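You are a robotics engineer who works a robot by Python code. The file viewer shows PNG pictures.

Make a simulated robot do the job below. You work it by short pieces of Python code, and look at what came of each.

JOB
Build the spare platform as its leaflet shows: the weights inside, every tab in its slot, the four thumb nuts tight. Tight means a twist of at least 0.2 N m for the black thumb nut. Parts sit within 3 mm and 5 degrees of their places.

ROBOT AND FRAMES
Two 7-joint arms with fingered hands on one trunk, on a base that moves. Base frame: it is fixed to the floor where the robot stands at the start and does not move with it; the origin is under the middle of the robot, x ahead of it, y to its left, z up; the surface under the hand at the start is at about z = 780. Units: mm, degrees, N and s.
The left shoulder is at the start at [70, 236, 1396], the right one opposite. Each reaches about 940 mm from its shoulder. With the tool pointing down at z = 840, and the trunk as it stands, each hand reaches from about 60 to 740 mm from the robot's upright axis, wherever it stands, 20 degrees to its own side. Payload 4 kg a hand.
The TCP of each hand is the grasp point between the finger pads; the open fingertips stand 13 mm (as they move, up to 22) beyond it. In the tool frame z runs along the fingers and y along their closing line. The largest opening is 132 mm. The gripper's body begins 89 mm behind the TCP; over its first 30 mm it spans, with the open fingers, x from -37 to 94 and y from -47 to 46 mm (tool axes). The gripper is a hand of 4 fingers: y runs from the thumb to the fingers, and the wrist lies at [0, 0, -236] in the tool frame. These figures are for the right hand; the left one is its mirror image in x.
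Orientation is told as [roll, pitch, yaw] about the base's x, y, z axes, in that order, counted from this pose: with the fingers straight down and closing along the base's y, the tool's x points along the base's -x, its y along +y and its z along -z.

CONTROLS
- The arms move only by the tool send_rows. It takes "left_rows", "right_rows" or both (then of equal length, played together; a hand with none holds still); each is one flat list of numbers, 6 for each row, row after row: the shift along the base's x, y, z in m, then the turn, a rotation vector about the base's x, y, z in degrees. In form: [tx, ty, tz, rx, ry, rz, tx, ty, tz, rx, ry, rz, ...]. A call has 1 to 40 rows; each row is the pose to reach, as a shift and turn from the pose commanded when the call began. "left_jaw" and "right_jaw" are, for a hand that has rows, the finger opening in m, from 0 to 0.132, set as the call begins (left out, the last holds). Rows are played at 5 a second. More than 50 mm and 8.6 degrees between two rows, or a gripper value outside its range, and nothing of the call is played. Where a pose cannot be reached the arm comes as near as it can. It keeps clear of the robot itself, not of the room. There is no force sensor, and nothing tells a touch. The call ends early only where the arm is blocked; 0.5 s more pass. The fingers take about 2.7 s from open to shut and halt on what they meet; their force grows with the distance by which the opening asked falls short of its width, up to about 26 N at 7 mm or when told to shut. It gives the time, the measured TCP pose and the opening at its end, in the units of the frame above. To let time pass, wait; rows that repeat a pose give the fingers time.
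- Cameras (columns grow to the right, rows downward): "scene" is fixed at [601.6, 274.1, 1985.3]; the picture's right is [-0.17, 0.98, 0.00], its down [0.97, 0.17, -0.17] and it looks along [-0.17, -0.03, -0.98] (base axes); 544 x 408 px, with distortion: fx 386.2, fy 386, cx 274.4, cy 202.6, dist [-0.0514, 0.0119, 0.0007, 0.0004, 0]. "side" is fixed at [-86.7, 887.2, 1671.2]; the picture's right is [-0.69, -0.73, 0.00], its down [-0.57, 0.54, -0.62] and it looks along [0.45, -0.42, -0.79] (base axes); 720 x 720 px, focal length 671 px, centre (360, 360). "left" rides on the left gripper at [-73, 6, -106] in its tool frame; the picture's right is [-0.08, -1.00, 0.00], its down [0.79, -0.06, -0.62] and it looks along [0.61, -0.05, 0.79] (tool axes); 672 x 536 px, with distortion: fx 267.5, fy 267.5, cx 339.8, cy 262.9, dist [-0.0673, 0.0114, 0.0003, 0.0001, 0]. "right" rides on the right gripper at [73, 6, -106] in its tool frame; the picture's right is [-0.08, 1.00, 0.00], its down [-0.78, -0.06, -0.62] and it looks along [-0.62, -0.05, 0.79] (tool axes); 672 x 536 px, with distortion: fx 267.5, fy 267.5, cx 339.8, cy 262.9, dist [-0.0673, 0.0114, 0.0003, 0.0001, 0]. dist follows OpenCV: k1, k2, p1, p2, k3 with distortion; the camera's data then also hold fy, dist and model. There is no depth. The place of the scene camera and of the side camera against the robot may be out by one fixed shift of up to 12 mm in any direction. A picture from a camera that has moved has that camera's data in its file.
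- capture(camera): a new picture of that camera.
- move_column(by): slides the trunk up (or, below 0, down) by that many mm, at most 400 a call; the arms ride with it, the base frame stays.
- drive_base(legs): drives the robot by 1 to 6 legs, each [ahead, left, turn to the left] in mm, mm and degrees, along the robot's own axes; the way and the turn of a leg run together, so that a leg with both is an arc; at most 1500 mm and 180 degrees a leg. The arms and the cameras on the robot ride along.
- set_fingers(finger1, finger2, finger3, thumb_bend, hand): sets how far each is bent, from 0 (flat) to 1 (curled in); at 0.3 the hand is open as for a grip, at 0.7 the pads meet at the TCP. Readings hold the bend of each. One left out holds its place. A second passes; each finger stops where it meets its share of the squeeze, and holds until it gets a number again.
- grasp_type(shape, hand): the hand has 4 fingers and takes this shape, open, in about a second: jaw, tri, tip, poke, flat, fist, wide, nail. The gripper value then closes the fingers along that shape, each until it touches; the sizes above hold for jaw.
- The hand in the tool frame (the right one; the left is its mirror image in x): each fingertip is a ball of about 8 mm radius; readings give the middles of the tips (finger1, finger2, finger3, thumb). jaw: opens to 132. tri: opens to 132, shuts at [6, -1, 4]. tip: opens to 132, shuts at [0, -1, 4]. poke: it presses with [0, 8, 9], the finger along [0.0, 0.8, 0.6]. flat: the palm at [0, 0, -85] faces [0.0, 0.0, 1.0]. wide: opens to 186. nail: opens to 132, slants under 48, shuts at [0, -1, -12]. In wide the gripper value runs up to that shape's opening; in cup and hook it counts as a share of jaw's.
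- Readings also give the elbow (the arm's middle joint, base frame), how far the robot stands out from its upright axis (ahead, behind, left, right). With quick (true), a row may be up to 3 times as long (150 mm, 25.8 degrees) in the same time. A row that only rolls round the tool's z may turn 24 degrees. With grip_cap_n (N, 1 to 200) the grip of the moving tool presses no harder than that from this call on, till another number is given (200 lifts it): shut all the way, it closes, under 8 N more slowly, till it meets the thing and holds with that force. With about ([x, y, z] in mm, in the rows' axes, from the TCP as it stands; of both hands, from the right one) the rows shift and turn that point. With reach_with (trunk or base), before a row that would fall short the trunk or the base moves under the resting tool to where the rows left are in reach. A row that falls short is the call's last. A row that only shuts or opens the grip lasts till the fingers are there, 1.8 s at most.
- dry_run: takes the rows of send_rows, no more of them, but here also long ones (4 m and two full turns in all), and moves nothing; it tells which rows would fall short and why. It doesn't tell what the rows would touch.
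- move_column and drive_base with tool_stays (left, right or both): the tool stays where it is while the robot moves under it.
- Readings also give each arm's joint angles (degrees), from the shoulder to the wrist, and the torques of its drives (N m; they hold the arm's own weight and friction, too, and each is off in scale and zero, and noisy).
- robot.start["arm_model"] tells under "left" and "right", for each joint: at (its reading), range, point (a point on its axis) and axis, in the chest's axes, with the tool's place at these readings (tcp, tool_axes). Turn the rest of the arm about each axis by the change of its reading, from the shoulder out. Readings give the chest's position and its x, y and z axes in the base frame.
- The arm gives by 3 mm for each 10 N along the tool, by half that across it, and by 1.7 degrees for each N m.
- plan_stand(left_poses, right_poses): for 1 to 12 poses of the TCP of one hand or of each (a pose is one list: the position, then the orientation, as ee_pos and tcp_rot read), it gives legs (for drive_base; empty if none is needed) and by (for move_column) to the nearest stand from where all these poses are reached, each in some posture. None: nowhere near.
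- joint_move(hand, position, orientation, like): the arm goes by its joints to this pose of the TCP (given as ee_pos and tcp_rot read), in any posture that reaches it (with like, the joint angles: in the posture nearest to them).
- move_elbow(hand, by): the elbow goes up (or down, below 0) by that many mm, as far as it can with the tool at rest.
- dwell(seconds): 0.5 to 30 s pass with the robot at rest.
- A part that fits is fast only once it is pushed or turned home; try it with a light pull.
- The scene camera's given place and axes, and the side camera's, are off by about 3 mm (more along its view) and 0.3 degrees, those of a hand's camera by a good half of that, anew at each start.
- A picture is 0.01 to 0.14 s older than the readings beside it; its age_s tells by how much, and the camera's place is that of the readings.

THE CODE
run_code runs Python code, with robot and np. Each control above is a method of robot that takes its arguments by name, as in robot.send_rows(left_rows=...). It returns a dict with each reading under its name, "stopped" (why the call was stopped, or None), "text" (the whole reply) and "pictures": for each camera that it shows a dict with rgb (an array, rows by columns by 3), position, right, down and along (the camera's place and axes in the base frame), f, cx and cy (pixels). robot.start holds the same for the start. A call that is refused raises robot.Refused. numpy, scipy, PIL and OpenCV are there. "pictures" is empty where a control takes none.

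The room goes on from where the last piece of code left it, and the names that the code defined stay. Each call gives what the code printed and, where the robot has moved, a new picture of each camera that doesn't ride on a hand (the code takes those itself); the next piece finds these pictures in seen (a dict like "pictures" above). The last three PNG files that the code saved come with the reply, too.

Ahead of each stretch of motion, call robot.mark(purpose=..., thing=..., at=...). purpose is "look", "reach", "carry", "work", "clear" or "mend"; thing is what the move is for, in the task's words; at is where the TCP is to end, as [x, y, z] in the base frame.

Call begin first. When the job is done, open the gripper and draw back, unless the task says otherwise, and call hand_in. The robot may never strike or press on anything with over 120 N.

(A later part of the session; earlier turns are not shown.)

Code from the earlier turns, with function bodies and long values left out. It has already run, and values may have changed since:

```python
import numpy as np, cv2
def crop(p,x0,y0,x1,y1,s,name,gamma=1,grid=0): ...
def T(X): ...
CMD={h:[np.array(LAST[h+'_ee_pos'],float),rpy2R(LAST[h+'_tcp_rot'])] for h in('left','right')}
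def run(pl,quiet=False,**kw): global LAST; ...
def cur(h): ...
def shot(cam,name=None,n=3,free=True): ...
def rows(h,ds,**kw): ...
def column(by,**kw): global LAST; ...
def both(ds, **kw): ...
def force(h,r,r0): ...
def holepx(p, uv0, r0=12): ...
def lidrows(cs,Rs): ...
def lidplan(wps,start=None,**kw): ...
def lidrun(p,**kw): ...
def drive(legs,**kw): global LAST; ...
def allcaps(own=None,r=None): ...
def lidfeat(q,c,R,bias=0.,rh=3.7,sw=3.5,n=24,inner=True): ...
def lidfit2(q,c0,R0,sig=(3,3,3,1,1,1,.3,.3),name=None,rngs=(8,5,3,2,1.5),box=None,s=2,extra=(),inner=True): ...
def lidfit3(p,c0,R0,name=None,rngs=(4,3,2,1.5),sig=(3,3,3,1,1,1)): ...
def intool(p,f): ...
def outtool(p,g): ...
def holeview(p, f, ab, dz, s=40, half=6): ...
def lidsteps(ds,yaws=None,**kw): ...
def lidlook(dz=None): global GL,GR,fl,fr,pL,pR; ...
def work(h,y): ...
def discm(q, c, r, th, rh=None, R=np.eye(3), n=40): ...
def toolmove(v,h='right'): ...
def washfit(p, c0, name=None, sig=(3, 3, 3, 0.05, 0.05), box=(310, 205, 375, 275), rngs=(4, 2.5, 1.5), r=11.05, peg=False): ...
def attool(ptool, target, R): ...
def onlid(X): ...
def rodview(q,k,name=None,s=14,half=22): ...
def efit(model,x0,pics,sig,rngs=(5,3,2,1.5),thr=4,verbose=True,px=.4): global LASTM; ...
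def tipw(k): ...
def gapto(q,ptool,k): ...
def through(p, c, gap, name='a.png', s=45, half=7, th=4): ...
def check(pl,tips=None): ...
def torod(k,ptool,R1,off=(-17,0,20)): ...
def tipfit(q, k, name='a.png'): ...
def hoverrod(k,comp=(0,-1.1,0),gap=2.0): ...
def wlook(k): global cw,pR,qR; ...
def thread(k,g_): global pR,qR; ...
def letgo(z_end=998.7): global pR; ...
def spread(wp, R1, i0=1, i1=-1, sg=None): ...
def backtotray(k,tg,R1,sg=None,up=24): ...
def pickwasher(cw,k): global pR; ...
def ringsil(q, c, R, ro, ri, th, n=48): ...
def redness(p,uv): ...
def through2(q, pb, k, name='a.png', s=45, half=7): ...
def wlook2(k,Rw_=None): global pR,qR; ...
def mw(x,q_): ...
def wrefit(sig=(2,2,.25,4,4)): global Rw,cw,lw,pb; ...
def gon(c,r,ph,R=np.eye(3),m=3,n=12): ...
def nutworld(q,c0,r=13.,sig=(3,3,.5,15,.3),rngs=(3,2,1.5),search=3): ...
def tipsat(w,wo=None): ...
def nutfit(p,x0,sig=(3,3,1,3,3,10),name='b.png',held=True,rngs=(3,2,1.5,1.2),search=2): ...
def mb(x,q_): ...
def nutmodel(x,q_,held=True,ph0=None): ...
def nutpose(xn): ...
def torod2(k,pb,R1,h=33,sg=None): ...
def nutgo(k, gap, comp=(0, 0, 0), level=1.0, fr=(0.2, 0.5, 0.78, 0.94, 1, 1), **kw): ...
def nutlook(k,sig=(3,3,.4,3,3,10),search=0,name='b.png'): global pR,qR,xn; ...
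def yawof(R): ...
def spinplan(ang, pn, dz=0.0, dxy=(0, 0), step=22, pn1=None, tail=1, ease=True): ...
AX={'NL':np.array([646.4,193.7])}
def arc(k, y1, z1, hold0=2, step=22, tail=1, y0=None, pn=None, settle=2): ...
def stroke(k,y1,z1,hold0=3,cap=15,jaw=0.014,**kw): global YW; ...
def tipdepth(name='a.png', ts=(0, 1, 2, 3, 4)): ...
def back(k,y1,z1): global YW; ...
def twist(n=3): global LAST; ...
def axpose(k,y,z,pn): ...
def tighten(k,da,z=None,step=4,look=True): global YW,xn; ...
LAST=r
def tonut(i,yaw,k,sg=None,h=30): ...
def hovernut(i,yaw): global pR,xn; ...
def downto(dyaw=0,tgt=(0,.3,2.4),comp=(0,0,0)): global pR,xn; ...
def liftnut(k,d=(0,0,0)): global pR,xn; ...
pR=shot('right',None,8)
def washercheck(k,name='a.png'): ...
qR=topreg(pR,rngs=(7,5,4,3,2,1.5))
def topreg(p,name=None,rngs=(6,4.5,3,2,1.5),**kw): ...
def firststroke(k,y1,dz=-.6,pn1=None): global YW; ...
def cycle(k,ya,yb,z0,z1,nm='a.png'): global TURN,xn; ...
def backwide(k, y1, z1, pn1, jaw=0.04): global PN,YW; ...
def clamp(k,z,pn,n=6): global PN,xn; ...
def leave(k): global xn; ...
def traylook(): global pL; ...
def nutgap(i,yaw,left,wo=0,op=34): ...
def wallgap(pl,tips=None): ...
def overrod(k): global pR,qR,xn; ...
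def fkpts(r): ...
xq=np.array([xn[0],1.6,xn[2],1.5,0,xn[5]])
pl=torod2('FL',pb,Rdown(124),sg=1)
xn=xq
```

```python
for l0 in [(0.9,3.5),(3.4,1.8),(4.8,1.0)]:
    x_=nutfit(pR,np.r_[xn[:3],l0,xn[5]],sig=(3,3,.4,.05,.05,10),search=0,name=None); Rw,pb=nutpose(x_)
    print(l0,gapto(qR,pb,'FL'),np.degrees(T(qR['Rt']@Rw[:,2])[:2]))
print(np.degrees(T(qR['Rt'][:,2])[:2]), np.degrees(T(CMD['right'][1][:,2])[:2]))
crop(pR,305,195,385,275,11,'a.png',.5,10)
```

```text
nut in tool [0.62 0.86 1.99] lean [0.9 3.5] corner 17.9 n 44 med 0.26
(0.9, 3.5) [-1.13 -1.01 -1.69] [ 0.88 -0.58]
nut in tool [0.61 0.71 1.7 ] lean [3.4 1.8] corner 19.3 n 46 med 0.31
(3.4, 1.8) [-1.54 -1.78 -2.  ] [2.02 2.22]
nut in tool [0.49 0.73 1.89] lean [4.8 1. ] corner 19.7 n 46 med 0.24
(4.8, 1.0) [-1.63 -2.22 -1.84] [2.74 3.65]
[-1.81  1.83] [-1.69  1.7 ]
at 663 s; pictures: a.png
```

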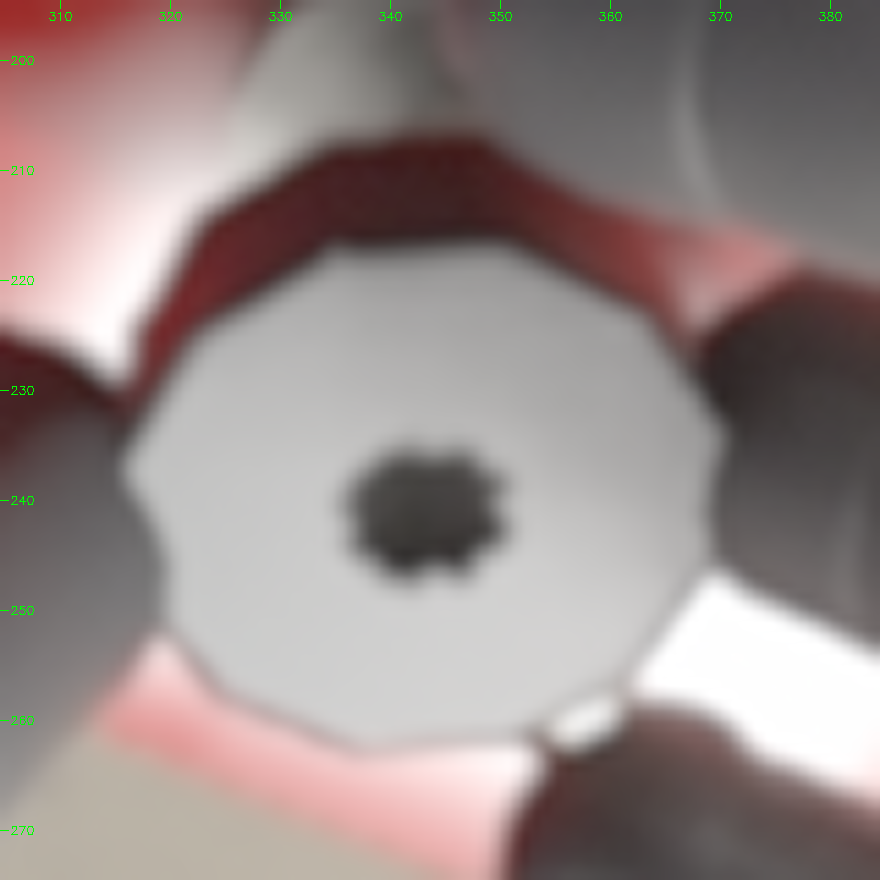

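```python
xn=nutfit(pR,np.r_[.55,.72,1.9,3.4,1.8,xn[5]],sig=(3,3,.2,.05,.05,10),search=0,name=None); Rw,pb=nutpose(xn); g=gapto(qR,pb,'FL'); print(g)
r=nutgo('FL',1.2,comp=(-.15*g[0],-.15*g[1],0),level=.5,fr=(.35,.7,1,1)); g_=nutlook('FL',sig=(3,3,.3,1,1,10)); washercheck('FL')
```

```text
nut in tool [0.54 0.7  1.81] lean [3.4 1.8] corner 19.4 n 46 med 0.32
[-1.5  -1.84 -1.9 ]
move [-1.28 -1.57 -0.7 ] level [-1.1  1.   0. ]
right t 664.1 at [ 806.65  198.62 1015.4 ] err [-0.1   3.43 -1.87] [ 0.2   0.25 -0.23] w 14.6
    q [86.7, 10.4, -136.2, 28.5, -61.1, 40.4, -74.8] tau [25.18, 2.01, 2.42, -4.19, -0.06, 0.11, 0.02] elb [ 535.  112. 1410.]
nut in tool [0.89 0.36 1.69] lean [3.  1.5] corner 20.9 n 46 med 0.17
reg [ 0.41 -1.23  0.35  0.    0.11 -0.05] n 74 med 0.25 tcp [ 807.61  197.79 1016.31]
to go [-1.54 -0.7  -1.7 ] axis [0.3 1.2] [[23.0, 12.4, 5.3], [-0.2, 19.1, 6.6], [-23.1, 10.4, 3.9], [0.5, -19.7, 5.1]]
at 664 s; pictures: scene, side, b.png, a.png
```

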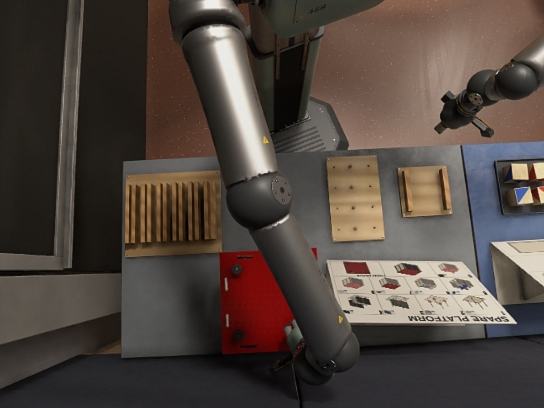

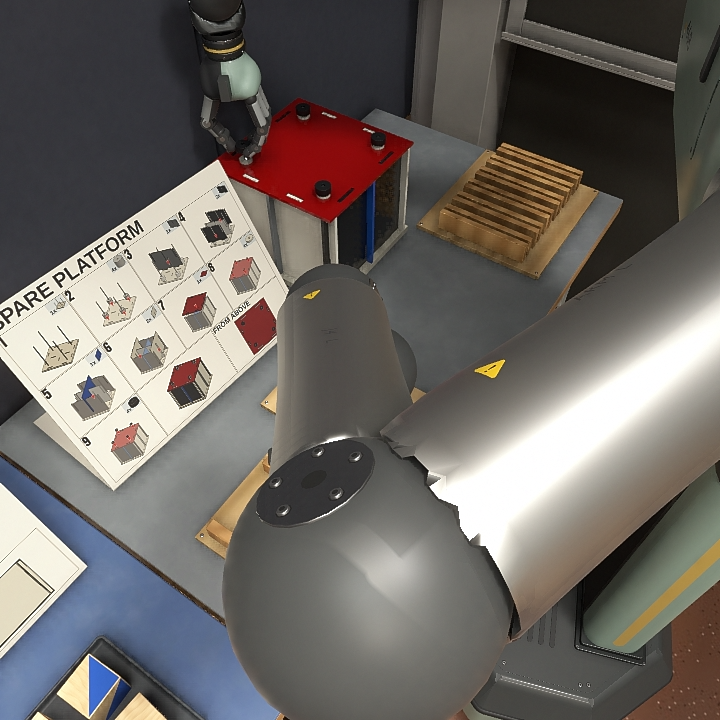

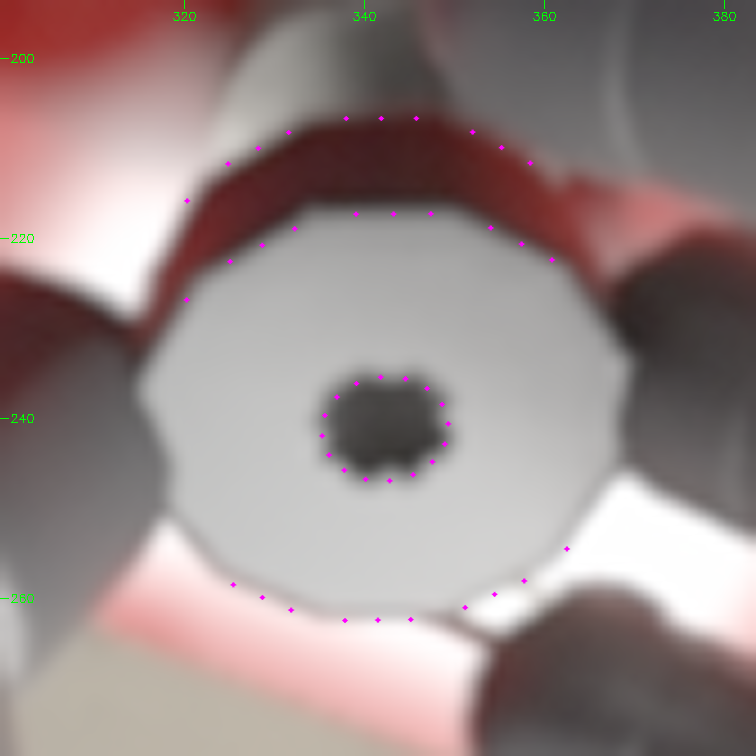

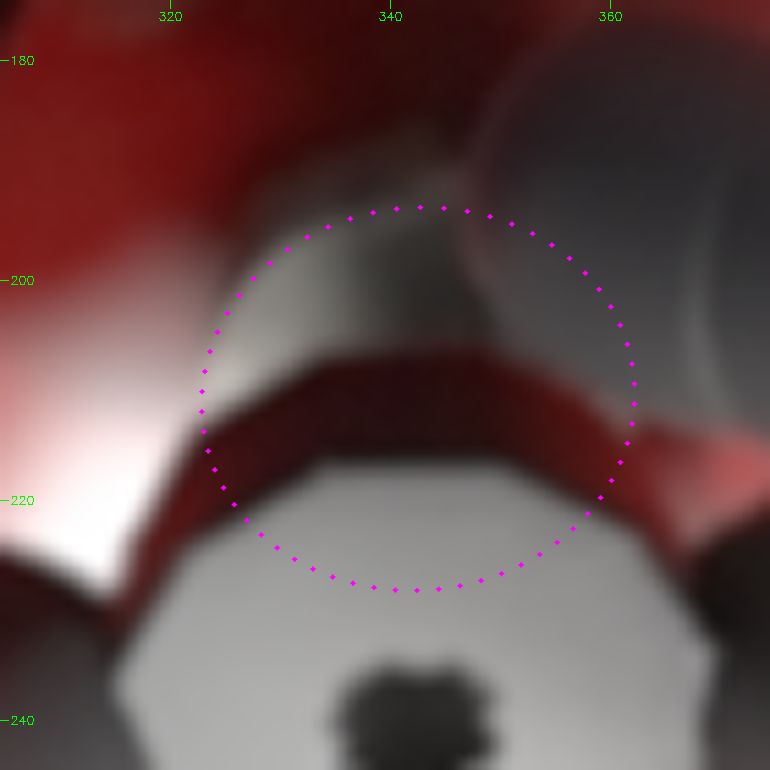

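```python
dl=np.array([g_[0],g_[1]])*.8
r=rows('right',[(*(dl*.7),-.3),(*dl,-.9),(*dl,-2.2),(*dl,-3.8),(*dl,-4.8),(*dl,-5.0),(*dl,-5.0)])
g_=nutlook('FL',sig=(3,3,.5,2,2,10)); washercheck('FL')
```

```text
right t 666.0 at [ 804.86  197.49 1013.2 ] err [-0.66  2.86  0.93] [ 0.2   0.25 -0.23] w 13.5
    q [86.3, 10.4, -136.0, 28.5, -60.8, 40.0, -74.7] tau [25.76, 2.23, 3.06, -3.27, -0.03, 0.11, -0.06] elb [ 538.  112. 1409.]
nut in tool [0.53 0.7  1.67] lean [4.4 2.9] corner 21.0 n 47 med 0.22
reg [ 0.12 -0.68 -1.16  0.04  0.07 -0.06] n 74 med 0.24 tcp [ 806.38  197.77 1011.95]
to go [-0.31 -0.72  2.6 ] axis [2.3 0.8] [[23.0, 12.4, 5.3], [0.2, 16.0, 6.2], [-23.1, 11.0, 4.9], [-0.2, -17.2, 2.6]]
at 666 s; pictures: scene, side, b.png, a.png
```

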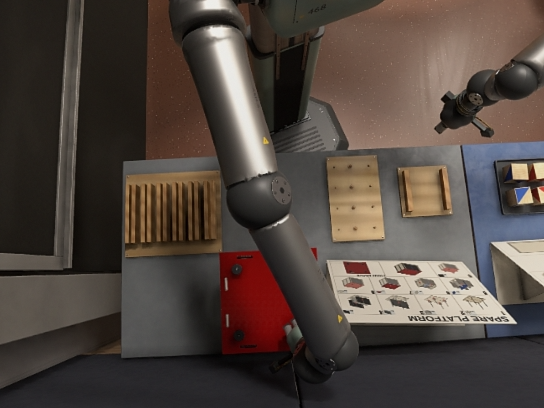

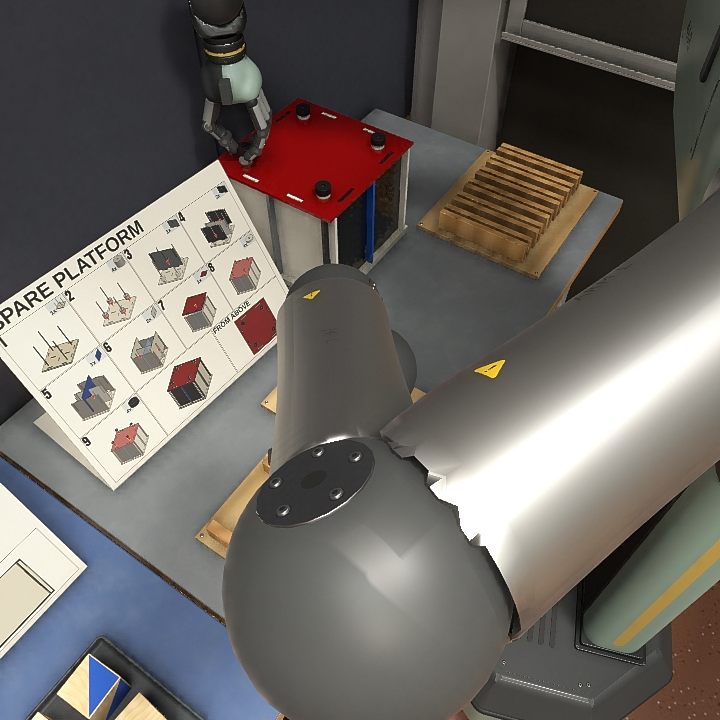

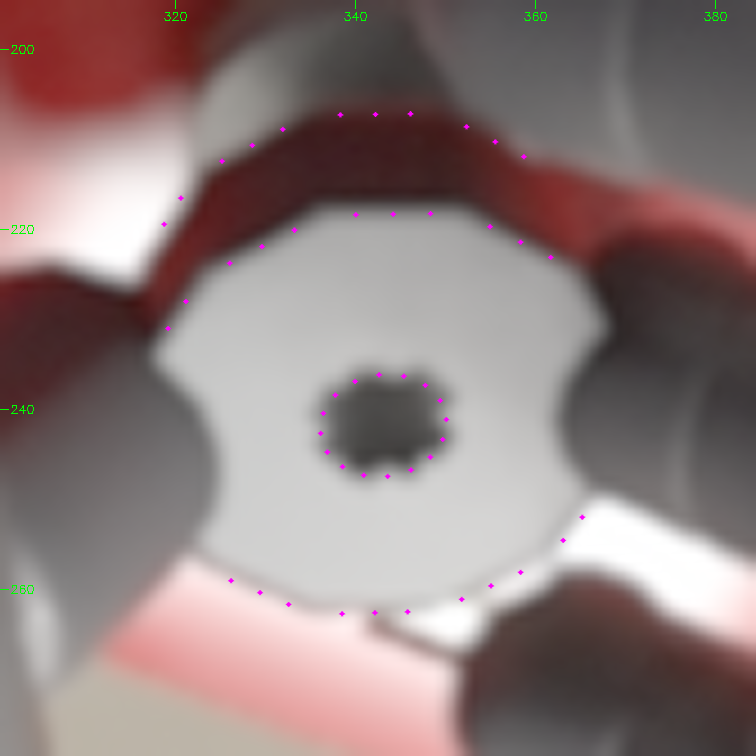

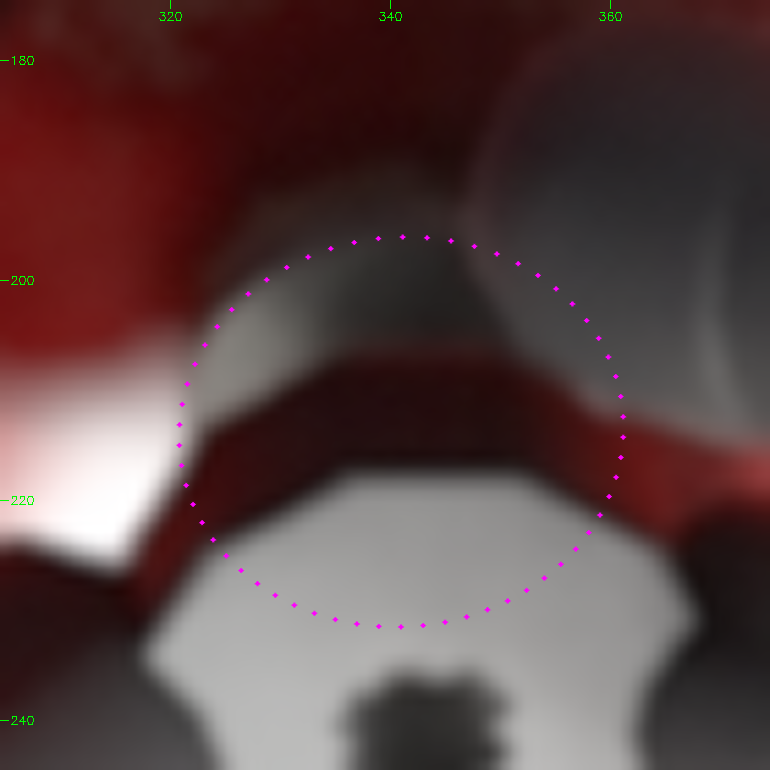

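```python
pR=shot('right',None,8); crop(pR,200,140,520,380,4,'a.png',.6,20)
print({k:v for k,v in LAST.items() if k.startswith('right') and 'pic' not in k})
x_=nutfit(pR,xn,sig=(3,3,3,4,4,10),search=0,name='b.png')
```

```text
{'right_ee_pos': [741.1, 370.9, 1013.2], 'right_tcp_rot': [2.0, -2.3, 136.5], 'right_gripper_width': 13.5, 'right_shape': 'jaw', 'right_bend': [0.68, 0.65, 0.68, 0.65], 'right_fingertips': [[23.0, 12.4, 5.3], [0.2, 16.0, 6.2], [-23.1, 11.0, 4.9], [-0.2, -17.2, 2.6]], 'right_joint angles': [86.3, 10.4, -136.0, 28.5, -60.8, 40.0, -74.7], 'right_joint torques': [25.76, 2.23, 3.06, -3.27, -0.03, 0.11, -0.06], 'right_elbow': [499.9, 228.5, 1409.1], "right joints allow a turn about the tool's z of": [250.0, -110.0]}
nut in tool [0.56 0.72 1.61] lean [4.7 3.1] corner 21.2 n 47 med 0.21
at 666 s; pictures: a.png, b.png
```

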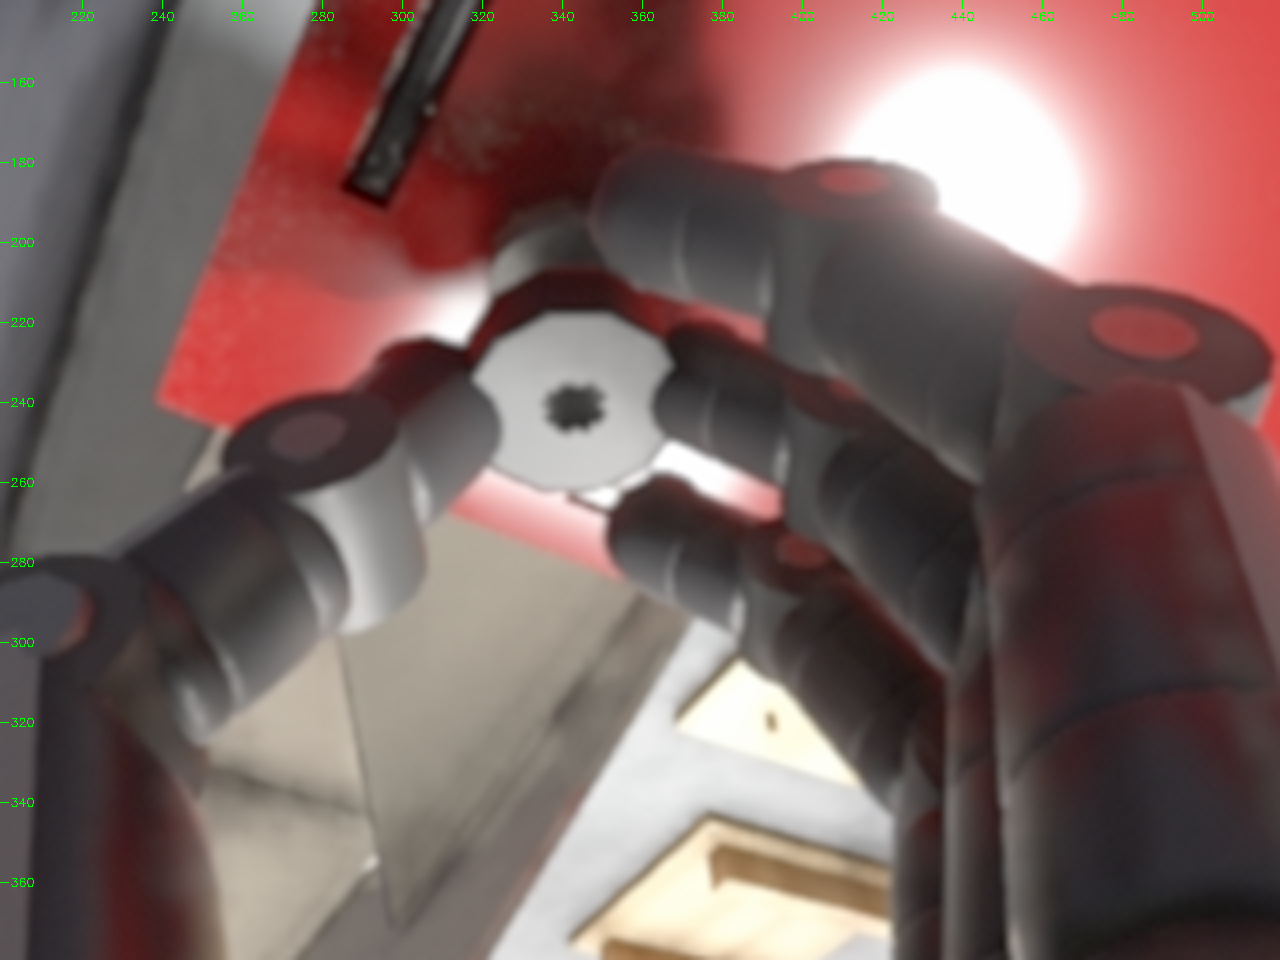

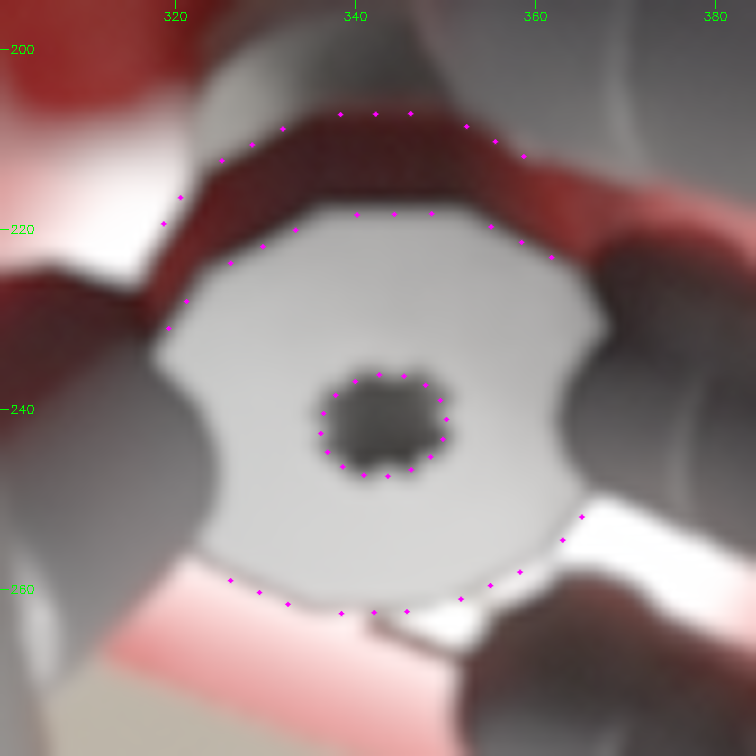

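```python
dl=np.array([-.2,-.5])
r=rows('right',[(*(dl*.5),-1.),(*dl,-2.8),(*dl,-4.6),(*dl,-5.8),(*dl,-6.3),(*dl,-6.3)])
g_=nutlook('FL',sig=(3,3,.8,2,2,10)); tipdepth('a.png',ts=(2,3,4,5,6))
```

```text
right t 667.4 at [ 805.45  199.2  1006.5 ] err [0.13 5.07 0.53] [ 0.11  0.19 -0.23] w 14.4
    q [85.7, 10.4, -136.1, 28.2, -60.2, 39.9, -74.5] tau [24.73, 2.33, 2.61, -3.55, -0.2, 0.07, 0.01] elb [ 536.  114. 1402.]
nut in tool [ 0.42 -0.22  1.49] lean [3.1 3.5] corner 21.7 n 46 med 0.15
reg [-0.71 -2.34 -0.6   0.02  0.07 -0.07] n 78 med 0.24 tcp [ 805.57  197.11 1006.21]
to go [-0.02 -0.34  8.2 ] axis [ 1.6 -0.5] [[23.3, 13.3, 5.4], [0.2, 16.0, 6.2], [-23.3, 12.4, 5.4], [-0.2, -17.6, 2.9]]
at 667 s; pictures: scene, side, b.png, a.png
```

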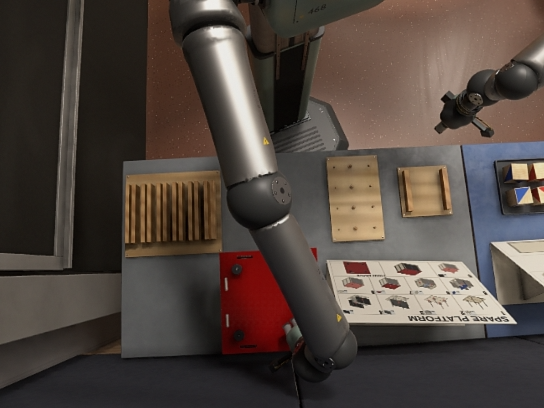

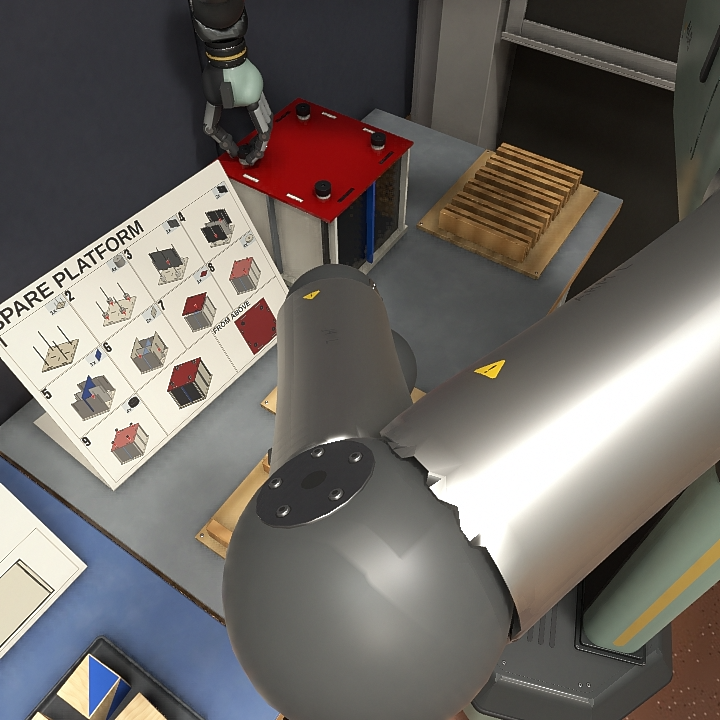

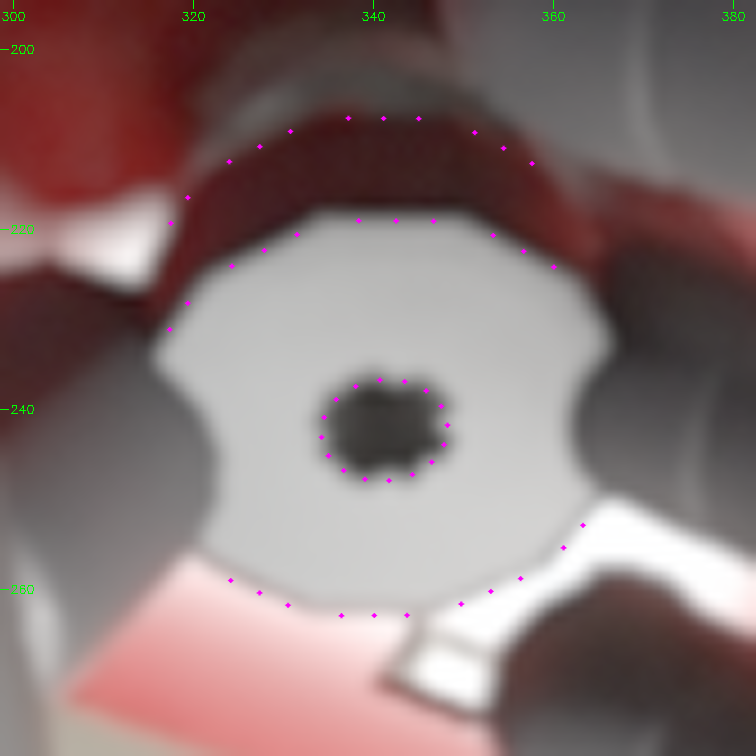

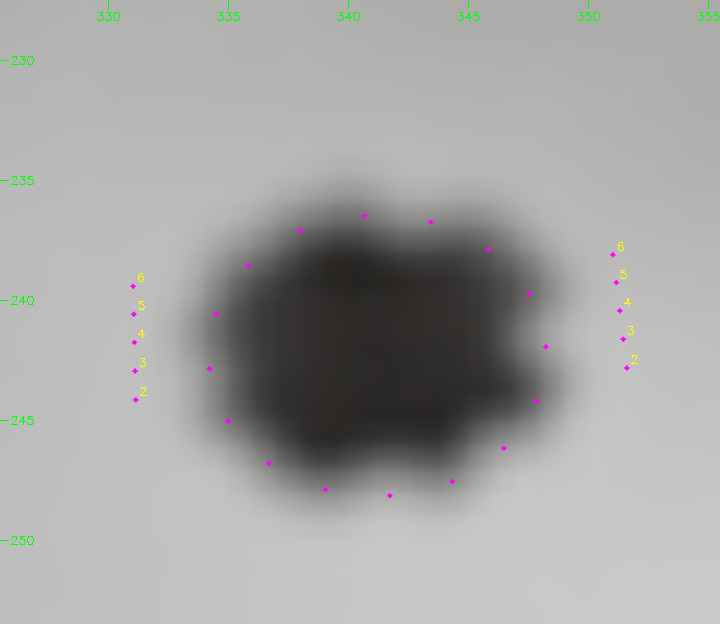

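```python
Rw,pb=nutpose(xn); pn=xn[:3]+Rw@[0,0,3]+[.8,0,0]; c=T(CMD['right'][0]+CMD['right'][1]@pn); print(c, yawof(CMD['right'][1]), cur('right'))
y0=yawof(CMD['right'][1])+360
for yb in(-108,-116,-120):
    pl=spinplan(y0-yb,pn,dz=-2.4,step=22,tail=0); check(pl); print(wallgap(pl))
```

```text
[ 806.2   193.23 1001.43] -235.9980981918465 [ 805.32  194.13 1005.97]
13 every row is in reach leaflet 25 box/rods [4, 5, 4, 3, 1, 1, 0, 1, 2, 3, 5, 6, 5]
[33, 34, 31, 34, 41, 41, 40, 40, 34, 30, 32, 33, 31]
13 every row is in reach leaflet 25 box/rods [4, 5, 4, 3, 1, 0, 0, 1, 2, 3, 5, 5, 4]
[33, 34, 31, 34, 41, 41, 40, 40, 32, 29, 34, 31, 25]
13 every row is in reach leaflet 25 box/rods [4, 5, 4, 3, 1, 0, 0, 1, 2, 4, 5, 5, 4]
[33, 34, 31, 35, 41, 41, 40, 40, 32, 30, 34, 31, 20]
at 667 s; pictures: scene, side
```

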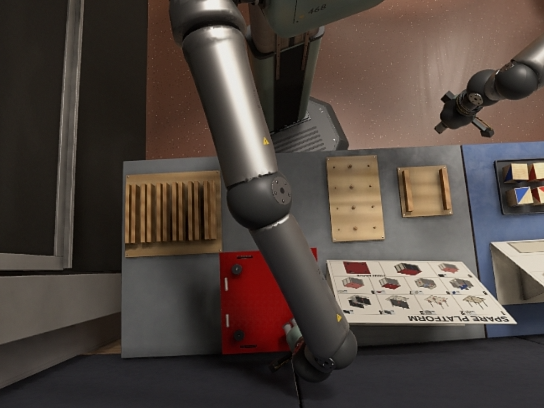

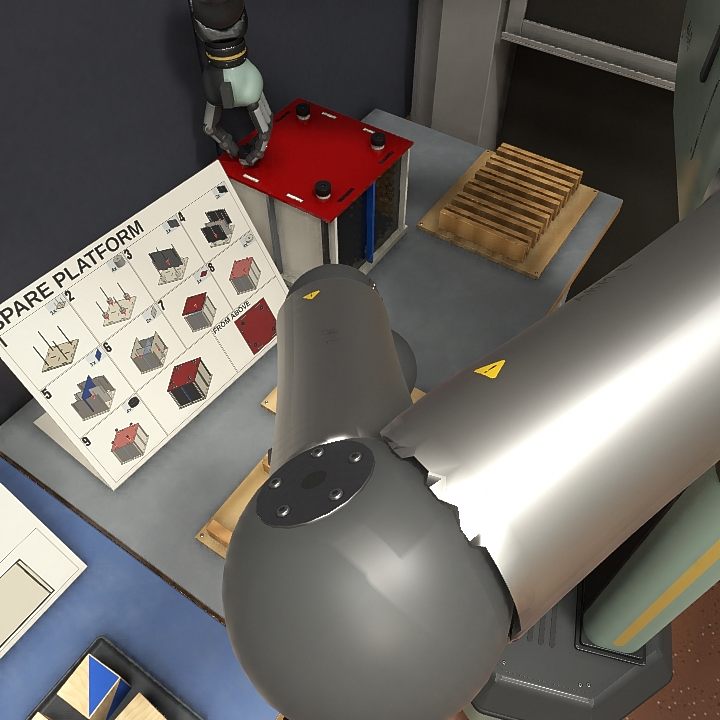

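```python
AX['FL']=np.array([806.4,193.4])
r=rows('right',[(0,0,-.9),(0,0,-1.7),(0,0,-2.0)])
g_=nutlook('FL',sig=(3,3,.8,2,2,10),name=None)
TURN=firststroke('FL',-110,dz=-.3); print(TURN, cur('right'))
g_=nutlook('FL',sig=(3,3,.8,2,2,10),search=1); tipdepth('a.png',ts=(2,3,4,5,6))
```

```text
right t 668.5 at [ 804.93  197.37 1005.  ] err [-0.39  3.24  1.03] [ 0.17  0.11 -0.24] w 13.9
    q [85.5, 10.3, -136.3, 27.9, -60.0, 40.1, -74.4] tau [22.67, 2.01, 2.57, -2.77, -0.44, -0.02, 0.0] elb [ 535.  113. 1402.]
nut in tool [-0.06 -0.07  0.96] lean [3.1 3.3] corner 22.0 n 46 med 0.21
reg [ 0.57 -1.3  -0.24  0.05  0.09 -0.11] n 80 med 0.23 tcp [ 805.74  197.08 1005.21]
to go [ 0.18 -0.69  8.64] axis [ 1.5 -0.1] [[23.0, 12.1, 5.1], [0.4, 16.3, 4.8], [-23.3, 12.4, 5.4], [0.5, -16.7, 3.2]]
axis now [805.83 193.55 999.98] shift [ 0.57 -0.15] turn 234.0019018081535
right t 671.6 at [ 806.04  196.4  1003.8 ] err [1.01 3.25 0.17] [-0.32  0.01 -0.3 ] w 14.3
    q [80.7, 9.8, -113.1, 18.2, -72.5, 19.8, 143.3] tau [24.66, 1.38, 3.19, -0.46, 0.53, 0.28, 0.07] elb [ 529.  123. 1382.]
234.0019018081535 [ 805.03  193.15 1003.63]
nut in tool [-0.23 -0.42  0.43] lean [0.7 1.2] corner 13.5 n 41 med 0.34
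reg [-0.91 -0.73 -0.46 -0.13 -0.15 -0.01] n 125 med 0.22 tcp [ 806.05  196.61 1003.75]
to go [ 0.7  -0.31  9.59] axis [-0.1  0.9] [[23.5, 12.7, 5.4], [0.6, 15.9, 5.9], [-23.3, 12.4, 5.4], [-1.1, -17.7, 3.6]]
at 672 s; pictures: scene, side, b.png, a.png
```

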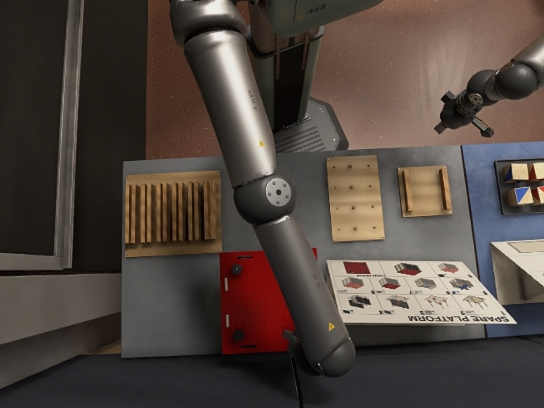

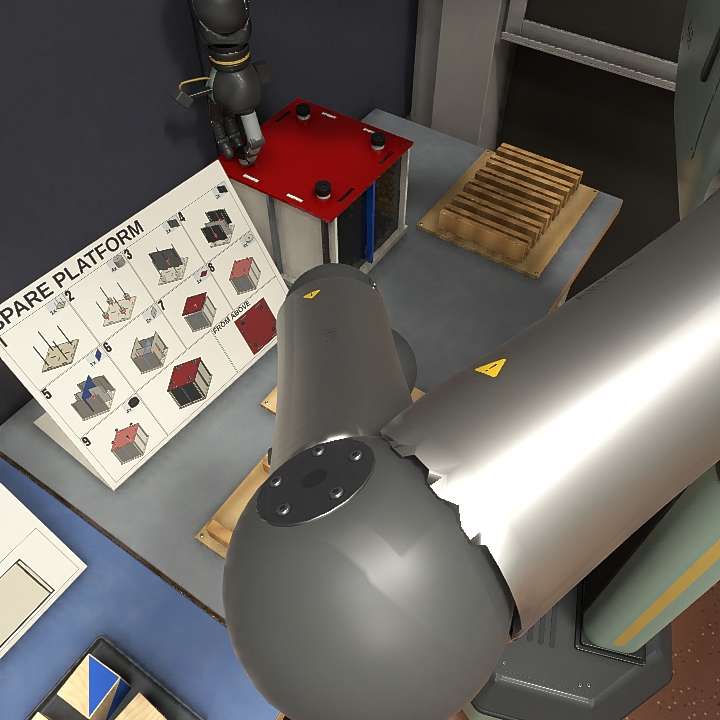

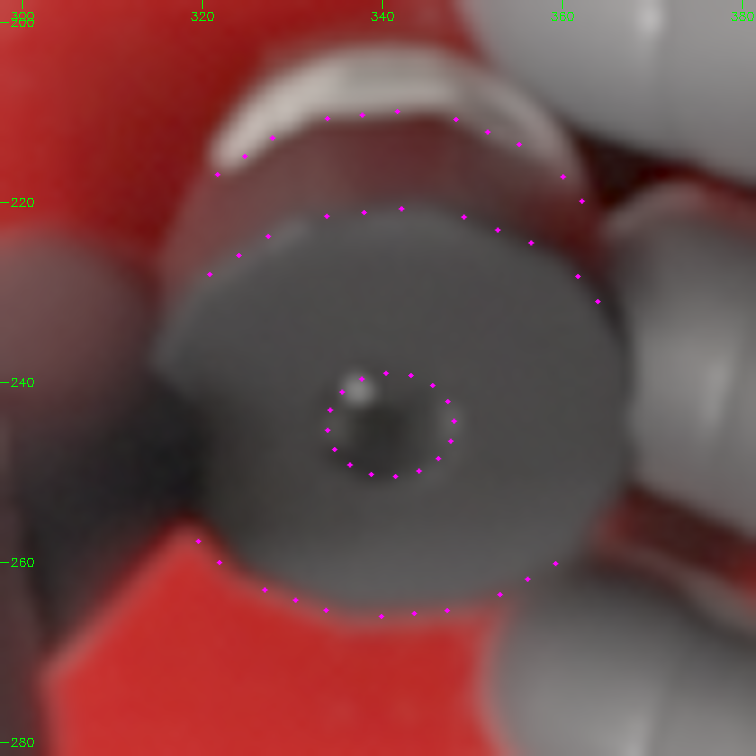

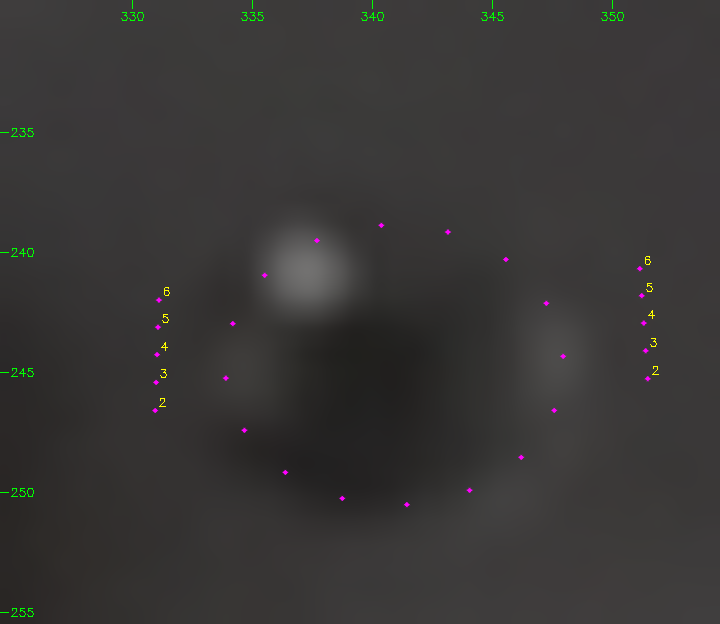

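```python
PN=np.array([.7,1.0,4.4])
pl=arc('FL',128,1003.4,hold0=3,tail=0,step=23.5); tips=[[23,26,5],[0,26,5],[-23,26,5],[0,-27,4]]; check(pl,tips); print(wallgap(pl,tips))
ok=cycle('FL',128,-114,1003.4,1002.7,'a.png'); print(ok)
```

```text
15 every row is in reach leaflet 22 box/rods [15, 15, 15, 14, 13, 11, 10, 9, 9, 9, 10, 12, 13, 15, 14]
[26, 26, 26, 28, 27, 26, 33, 41, 41, 40, 35, 26, 24, 31, 19]
nut in tool [-0.42 -0.08 -1.09] lean [0.1 0.8] corner 12.2 n 49 med 0.18
reg [-0.21 -1.66 -0.18  0.02  0.09 -0.11] n 84 med 0.24 tcp [ 806.08  196.99 1002.67]
to go [ 0.29 -0.73  9.14] axis [ 0.3 -0.8] [[23.2, 24.7, 5.0], [-0.6, 25.0, 4.9], [-23.1, 25.6, 4.7], [-0.5, -26.8, 4.0]]
right t 680.2 at [ 804.35  197.09 1001.6 ] err [-0.85  3.93 -1.1 ] [-0.32  0.26 -0.6 ] w 16.1
    q [80.7, 8.8, -116.2, 17.2, -72.0, 22.9, 148.4] tau [25.77, 2.31, 2.11, -2.25, 1.36, -0.28, -0.01] elb [ 528.  126. 1382.]
turned 476.0019018081535
True
at 680 s; pictures: scene, side, a.png
```

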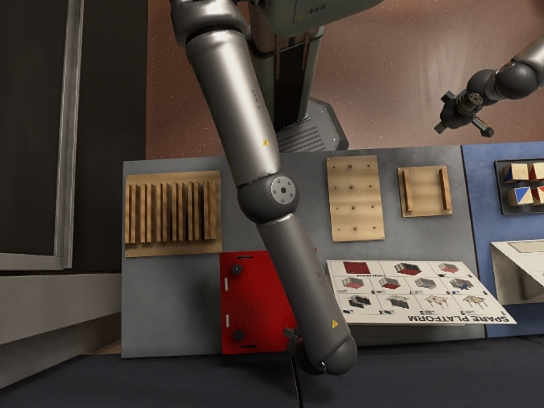

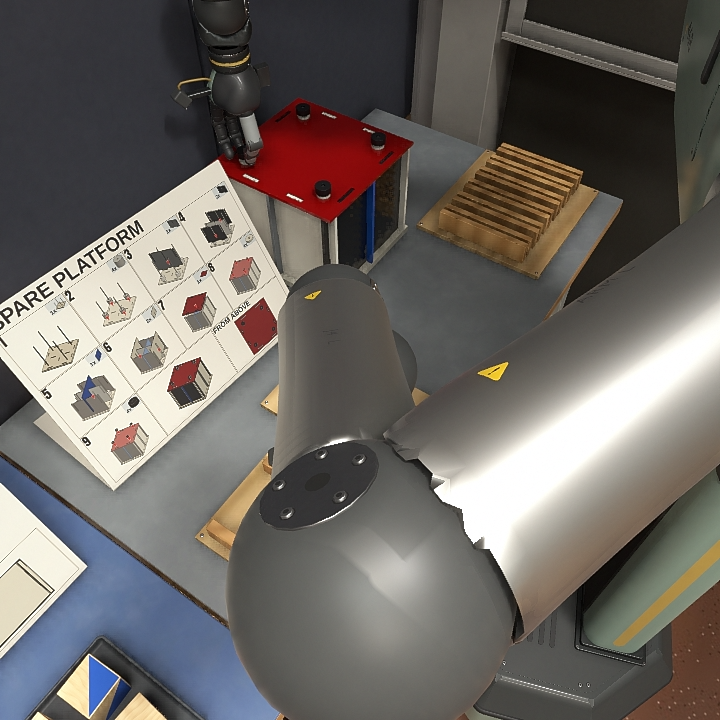

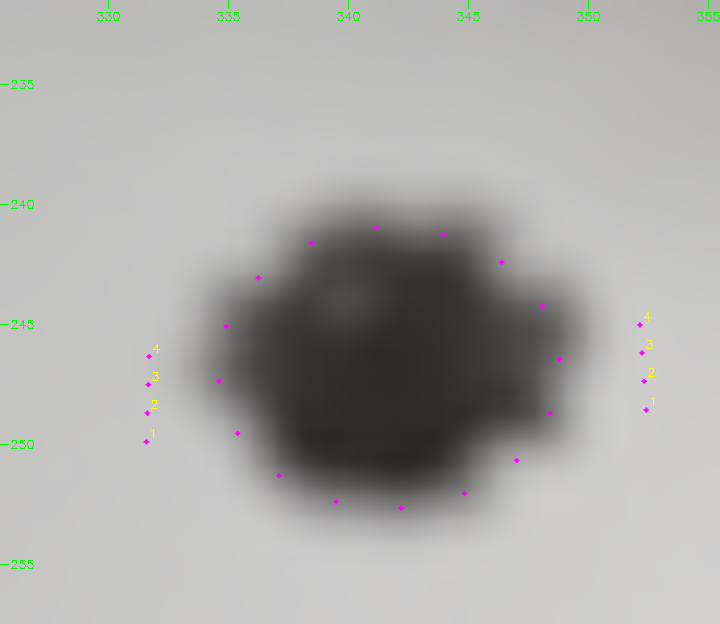

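```python
g_=nutlook('FL',sig=(3,3,.8,1,1,10),search=1); crop(pR,0,0,672,536,2,'a.png',.6,40); print(cur('right'))
```

```text
nut in tool [-0.22  0.96 -1.16] lean [-0.4  0.9] corner 9.5 n 45 med 0.26
reg [-0.11 -0.95 -0.49 -0.17 -0.12  0.02] n 112 med 0.21 tcp [ 804.72  197.31 1001.63]
to go [ 0.61 -0.31 10.1 ] axis [0.6 0.2] [[23.0, 12.6, 3.9], [-1.3, 20.2, 5.9], [-22.8, 8.6, 3.5], [-0.3, -17.7, 3.5]]
[ 805.2   193.17 1002.7 ]
at 680 s; pictures: b.png, a.png
```

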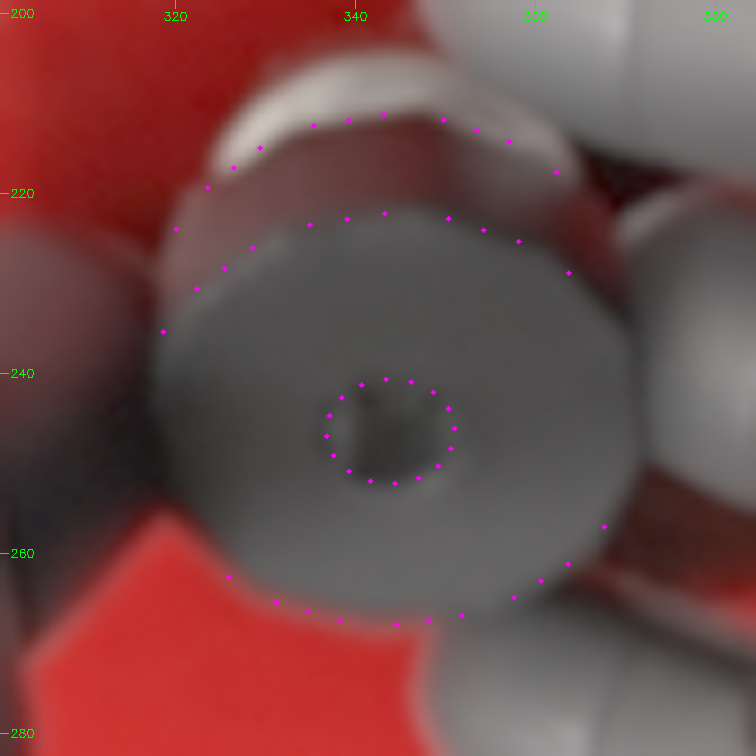

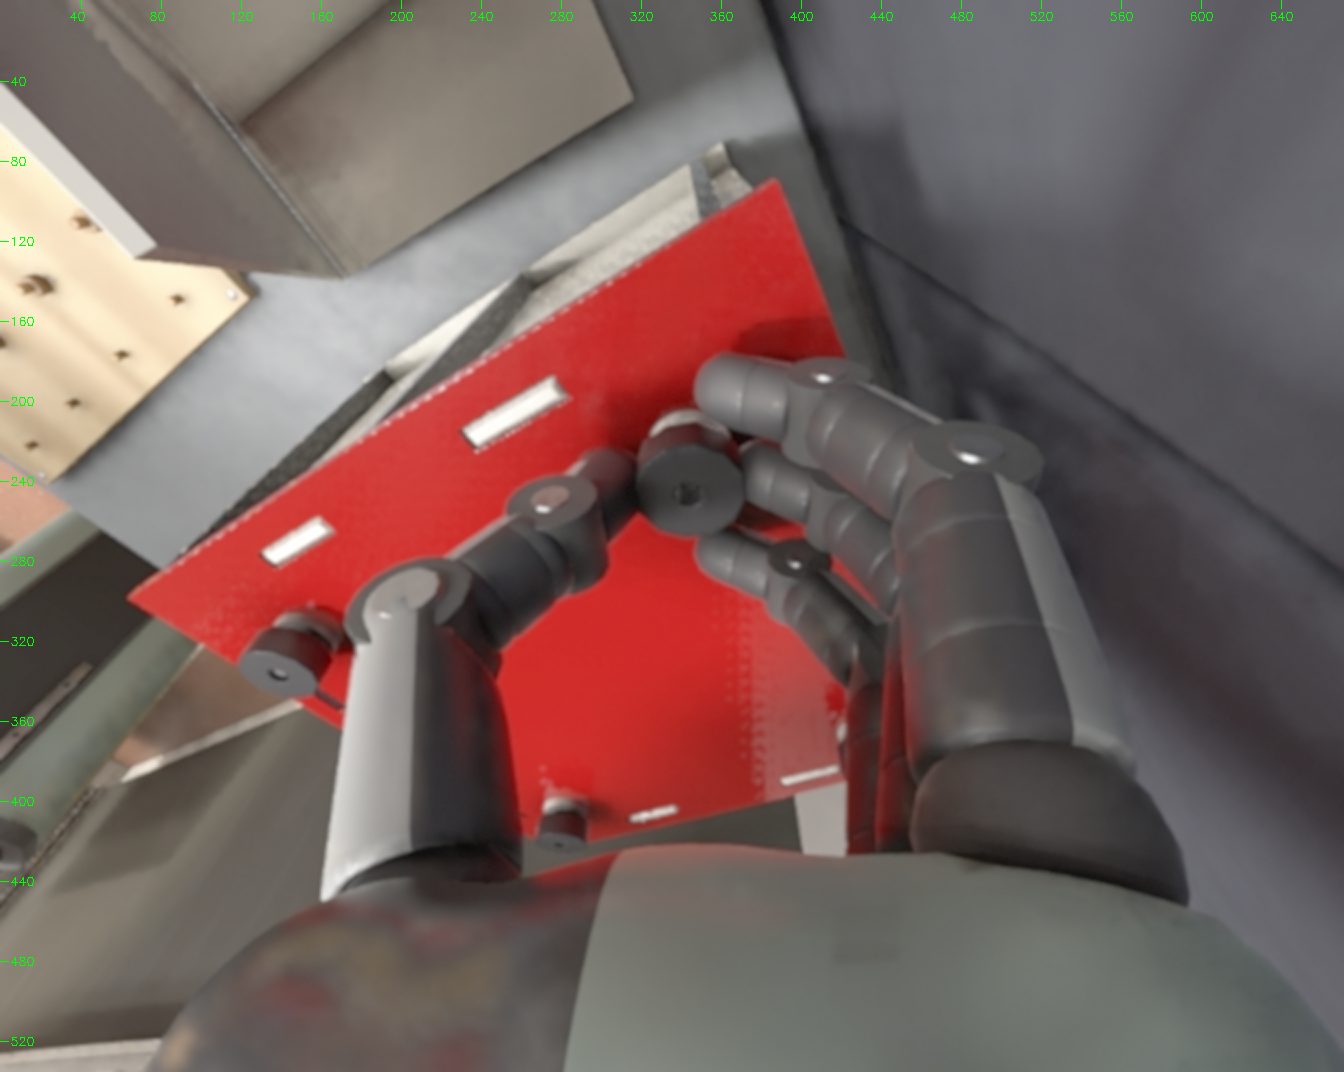

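```python
ok=cycle('FL',128,-114,1003.0,1002.4,'a.png'); print(ok)
if ok: ok=cycle('FL',128,-114,1002.4,1001.8,'b.png'); print(ok)
```

```text
nut in tool [ 0.47  0.94 -0.28] lean [-0.   0.6] corner 12.2 n 46 med 0.14
reg [-0.28 -1.34 -0.56  0.01  0.07 -0.17] n 81 med 0.24 tcp [ 806.18  198.43 1002.76]
to go [ 0.5  -0.9   9.86] axis [ 0.1 -0.5] [[23.4, 24.9, 4.3], [0.2, 25.9, 5.2], [-23.0, 24.7, 5.1], [0.1, -26.5, 3.8]]
right t 689.6 at [ 804.7   198.14 1002.7 ] err [-0.51  4.98  0.3 ] [-0.29  0.57 -0.5 ] w 16.6
    q [81.6, 9.7, -117.8, 19.6, -71.4, 24.0, 150.0] tau [25.9, 1.55, 2.76, -2.41, 1.41, -0.18, 0.05] elb [ 530.  124. 1383.]
turned 718.0019018081534
True
nut in tool [ 0.16  0.38 -0.08] lean [0.2 1. ] corner 6.7 n 47 med 0.29
reg [-0.18 -1.22  0.11  0.03  0.09 -0.15] n 83 med 0.23 tcp [ 806.06  197.78 1002.12]
to go [ 0.33 -0.79 10.69] axis [ 0.3 -0.7] [[23.1, 24.8, 4.4], [0.2, 26.1, 5.5], [-22.8, 25.5, 5.2], [-0.5, -26.9, 2.6]]
right t 698.6 at [ 804.31  197.82 1002.  ] err [-0.89  4.65  0.2 ] [-0.37  0.39 -0.4 ] w 16.7
    q [81.3, 9.7, -116.3, 19.4, -71.8, 22.5, 149.3] tau [26.1, 1.31, 2.65, -2.35, 0.98, -0.19, 0.06] elb [ 531.  120. 1383.]
turned 960.0019018081534
True
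at 699 s; pictures: scene, side, a.png, b.png
```

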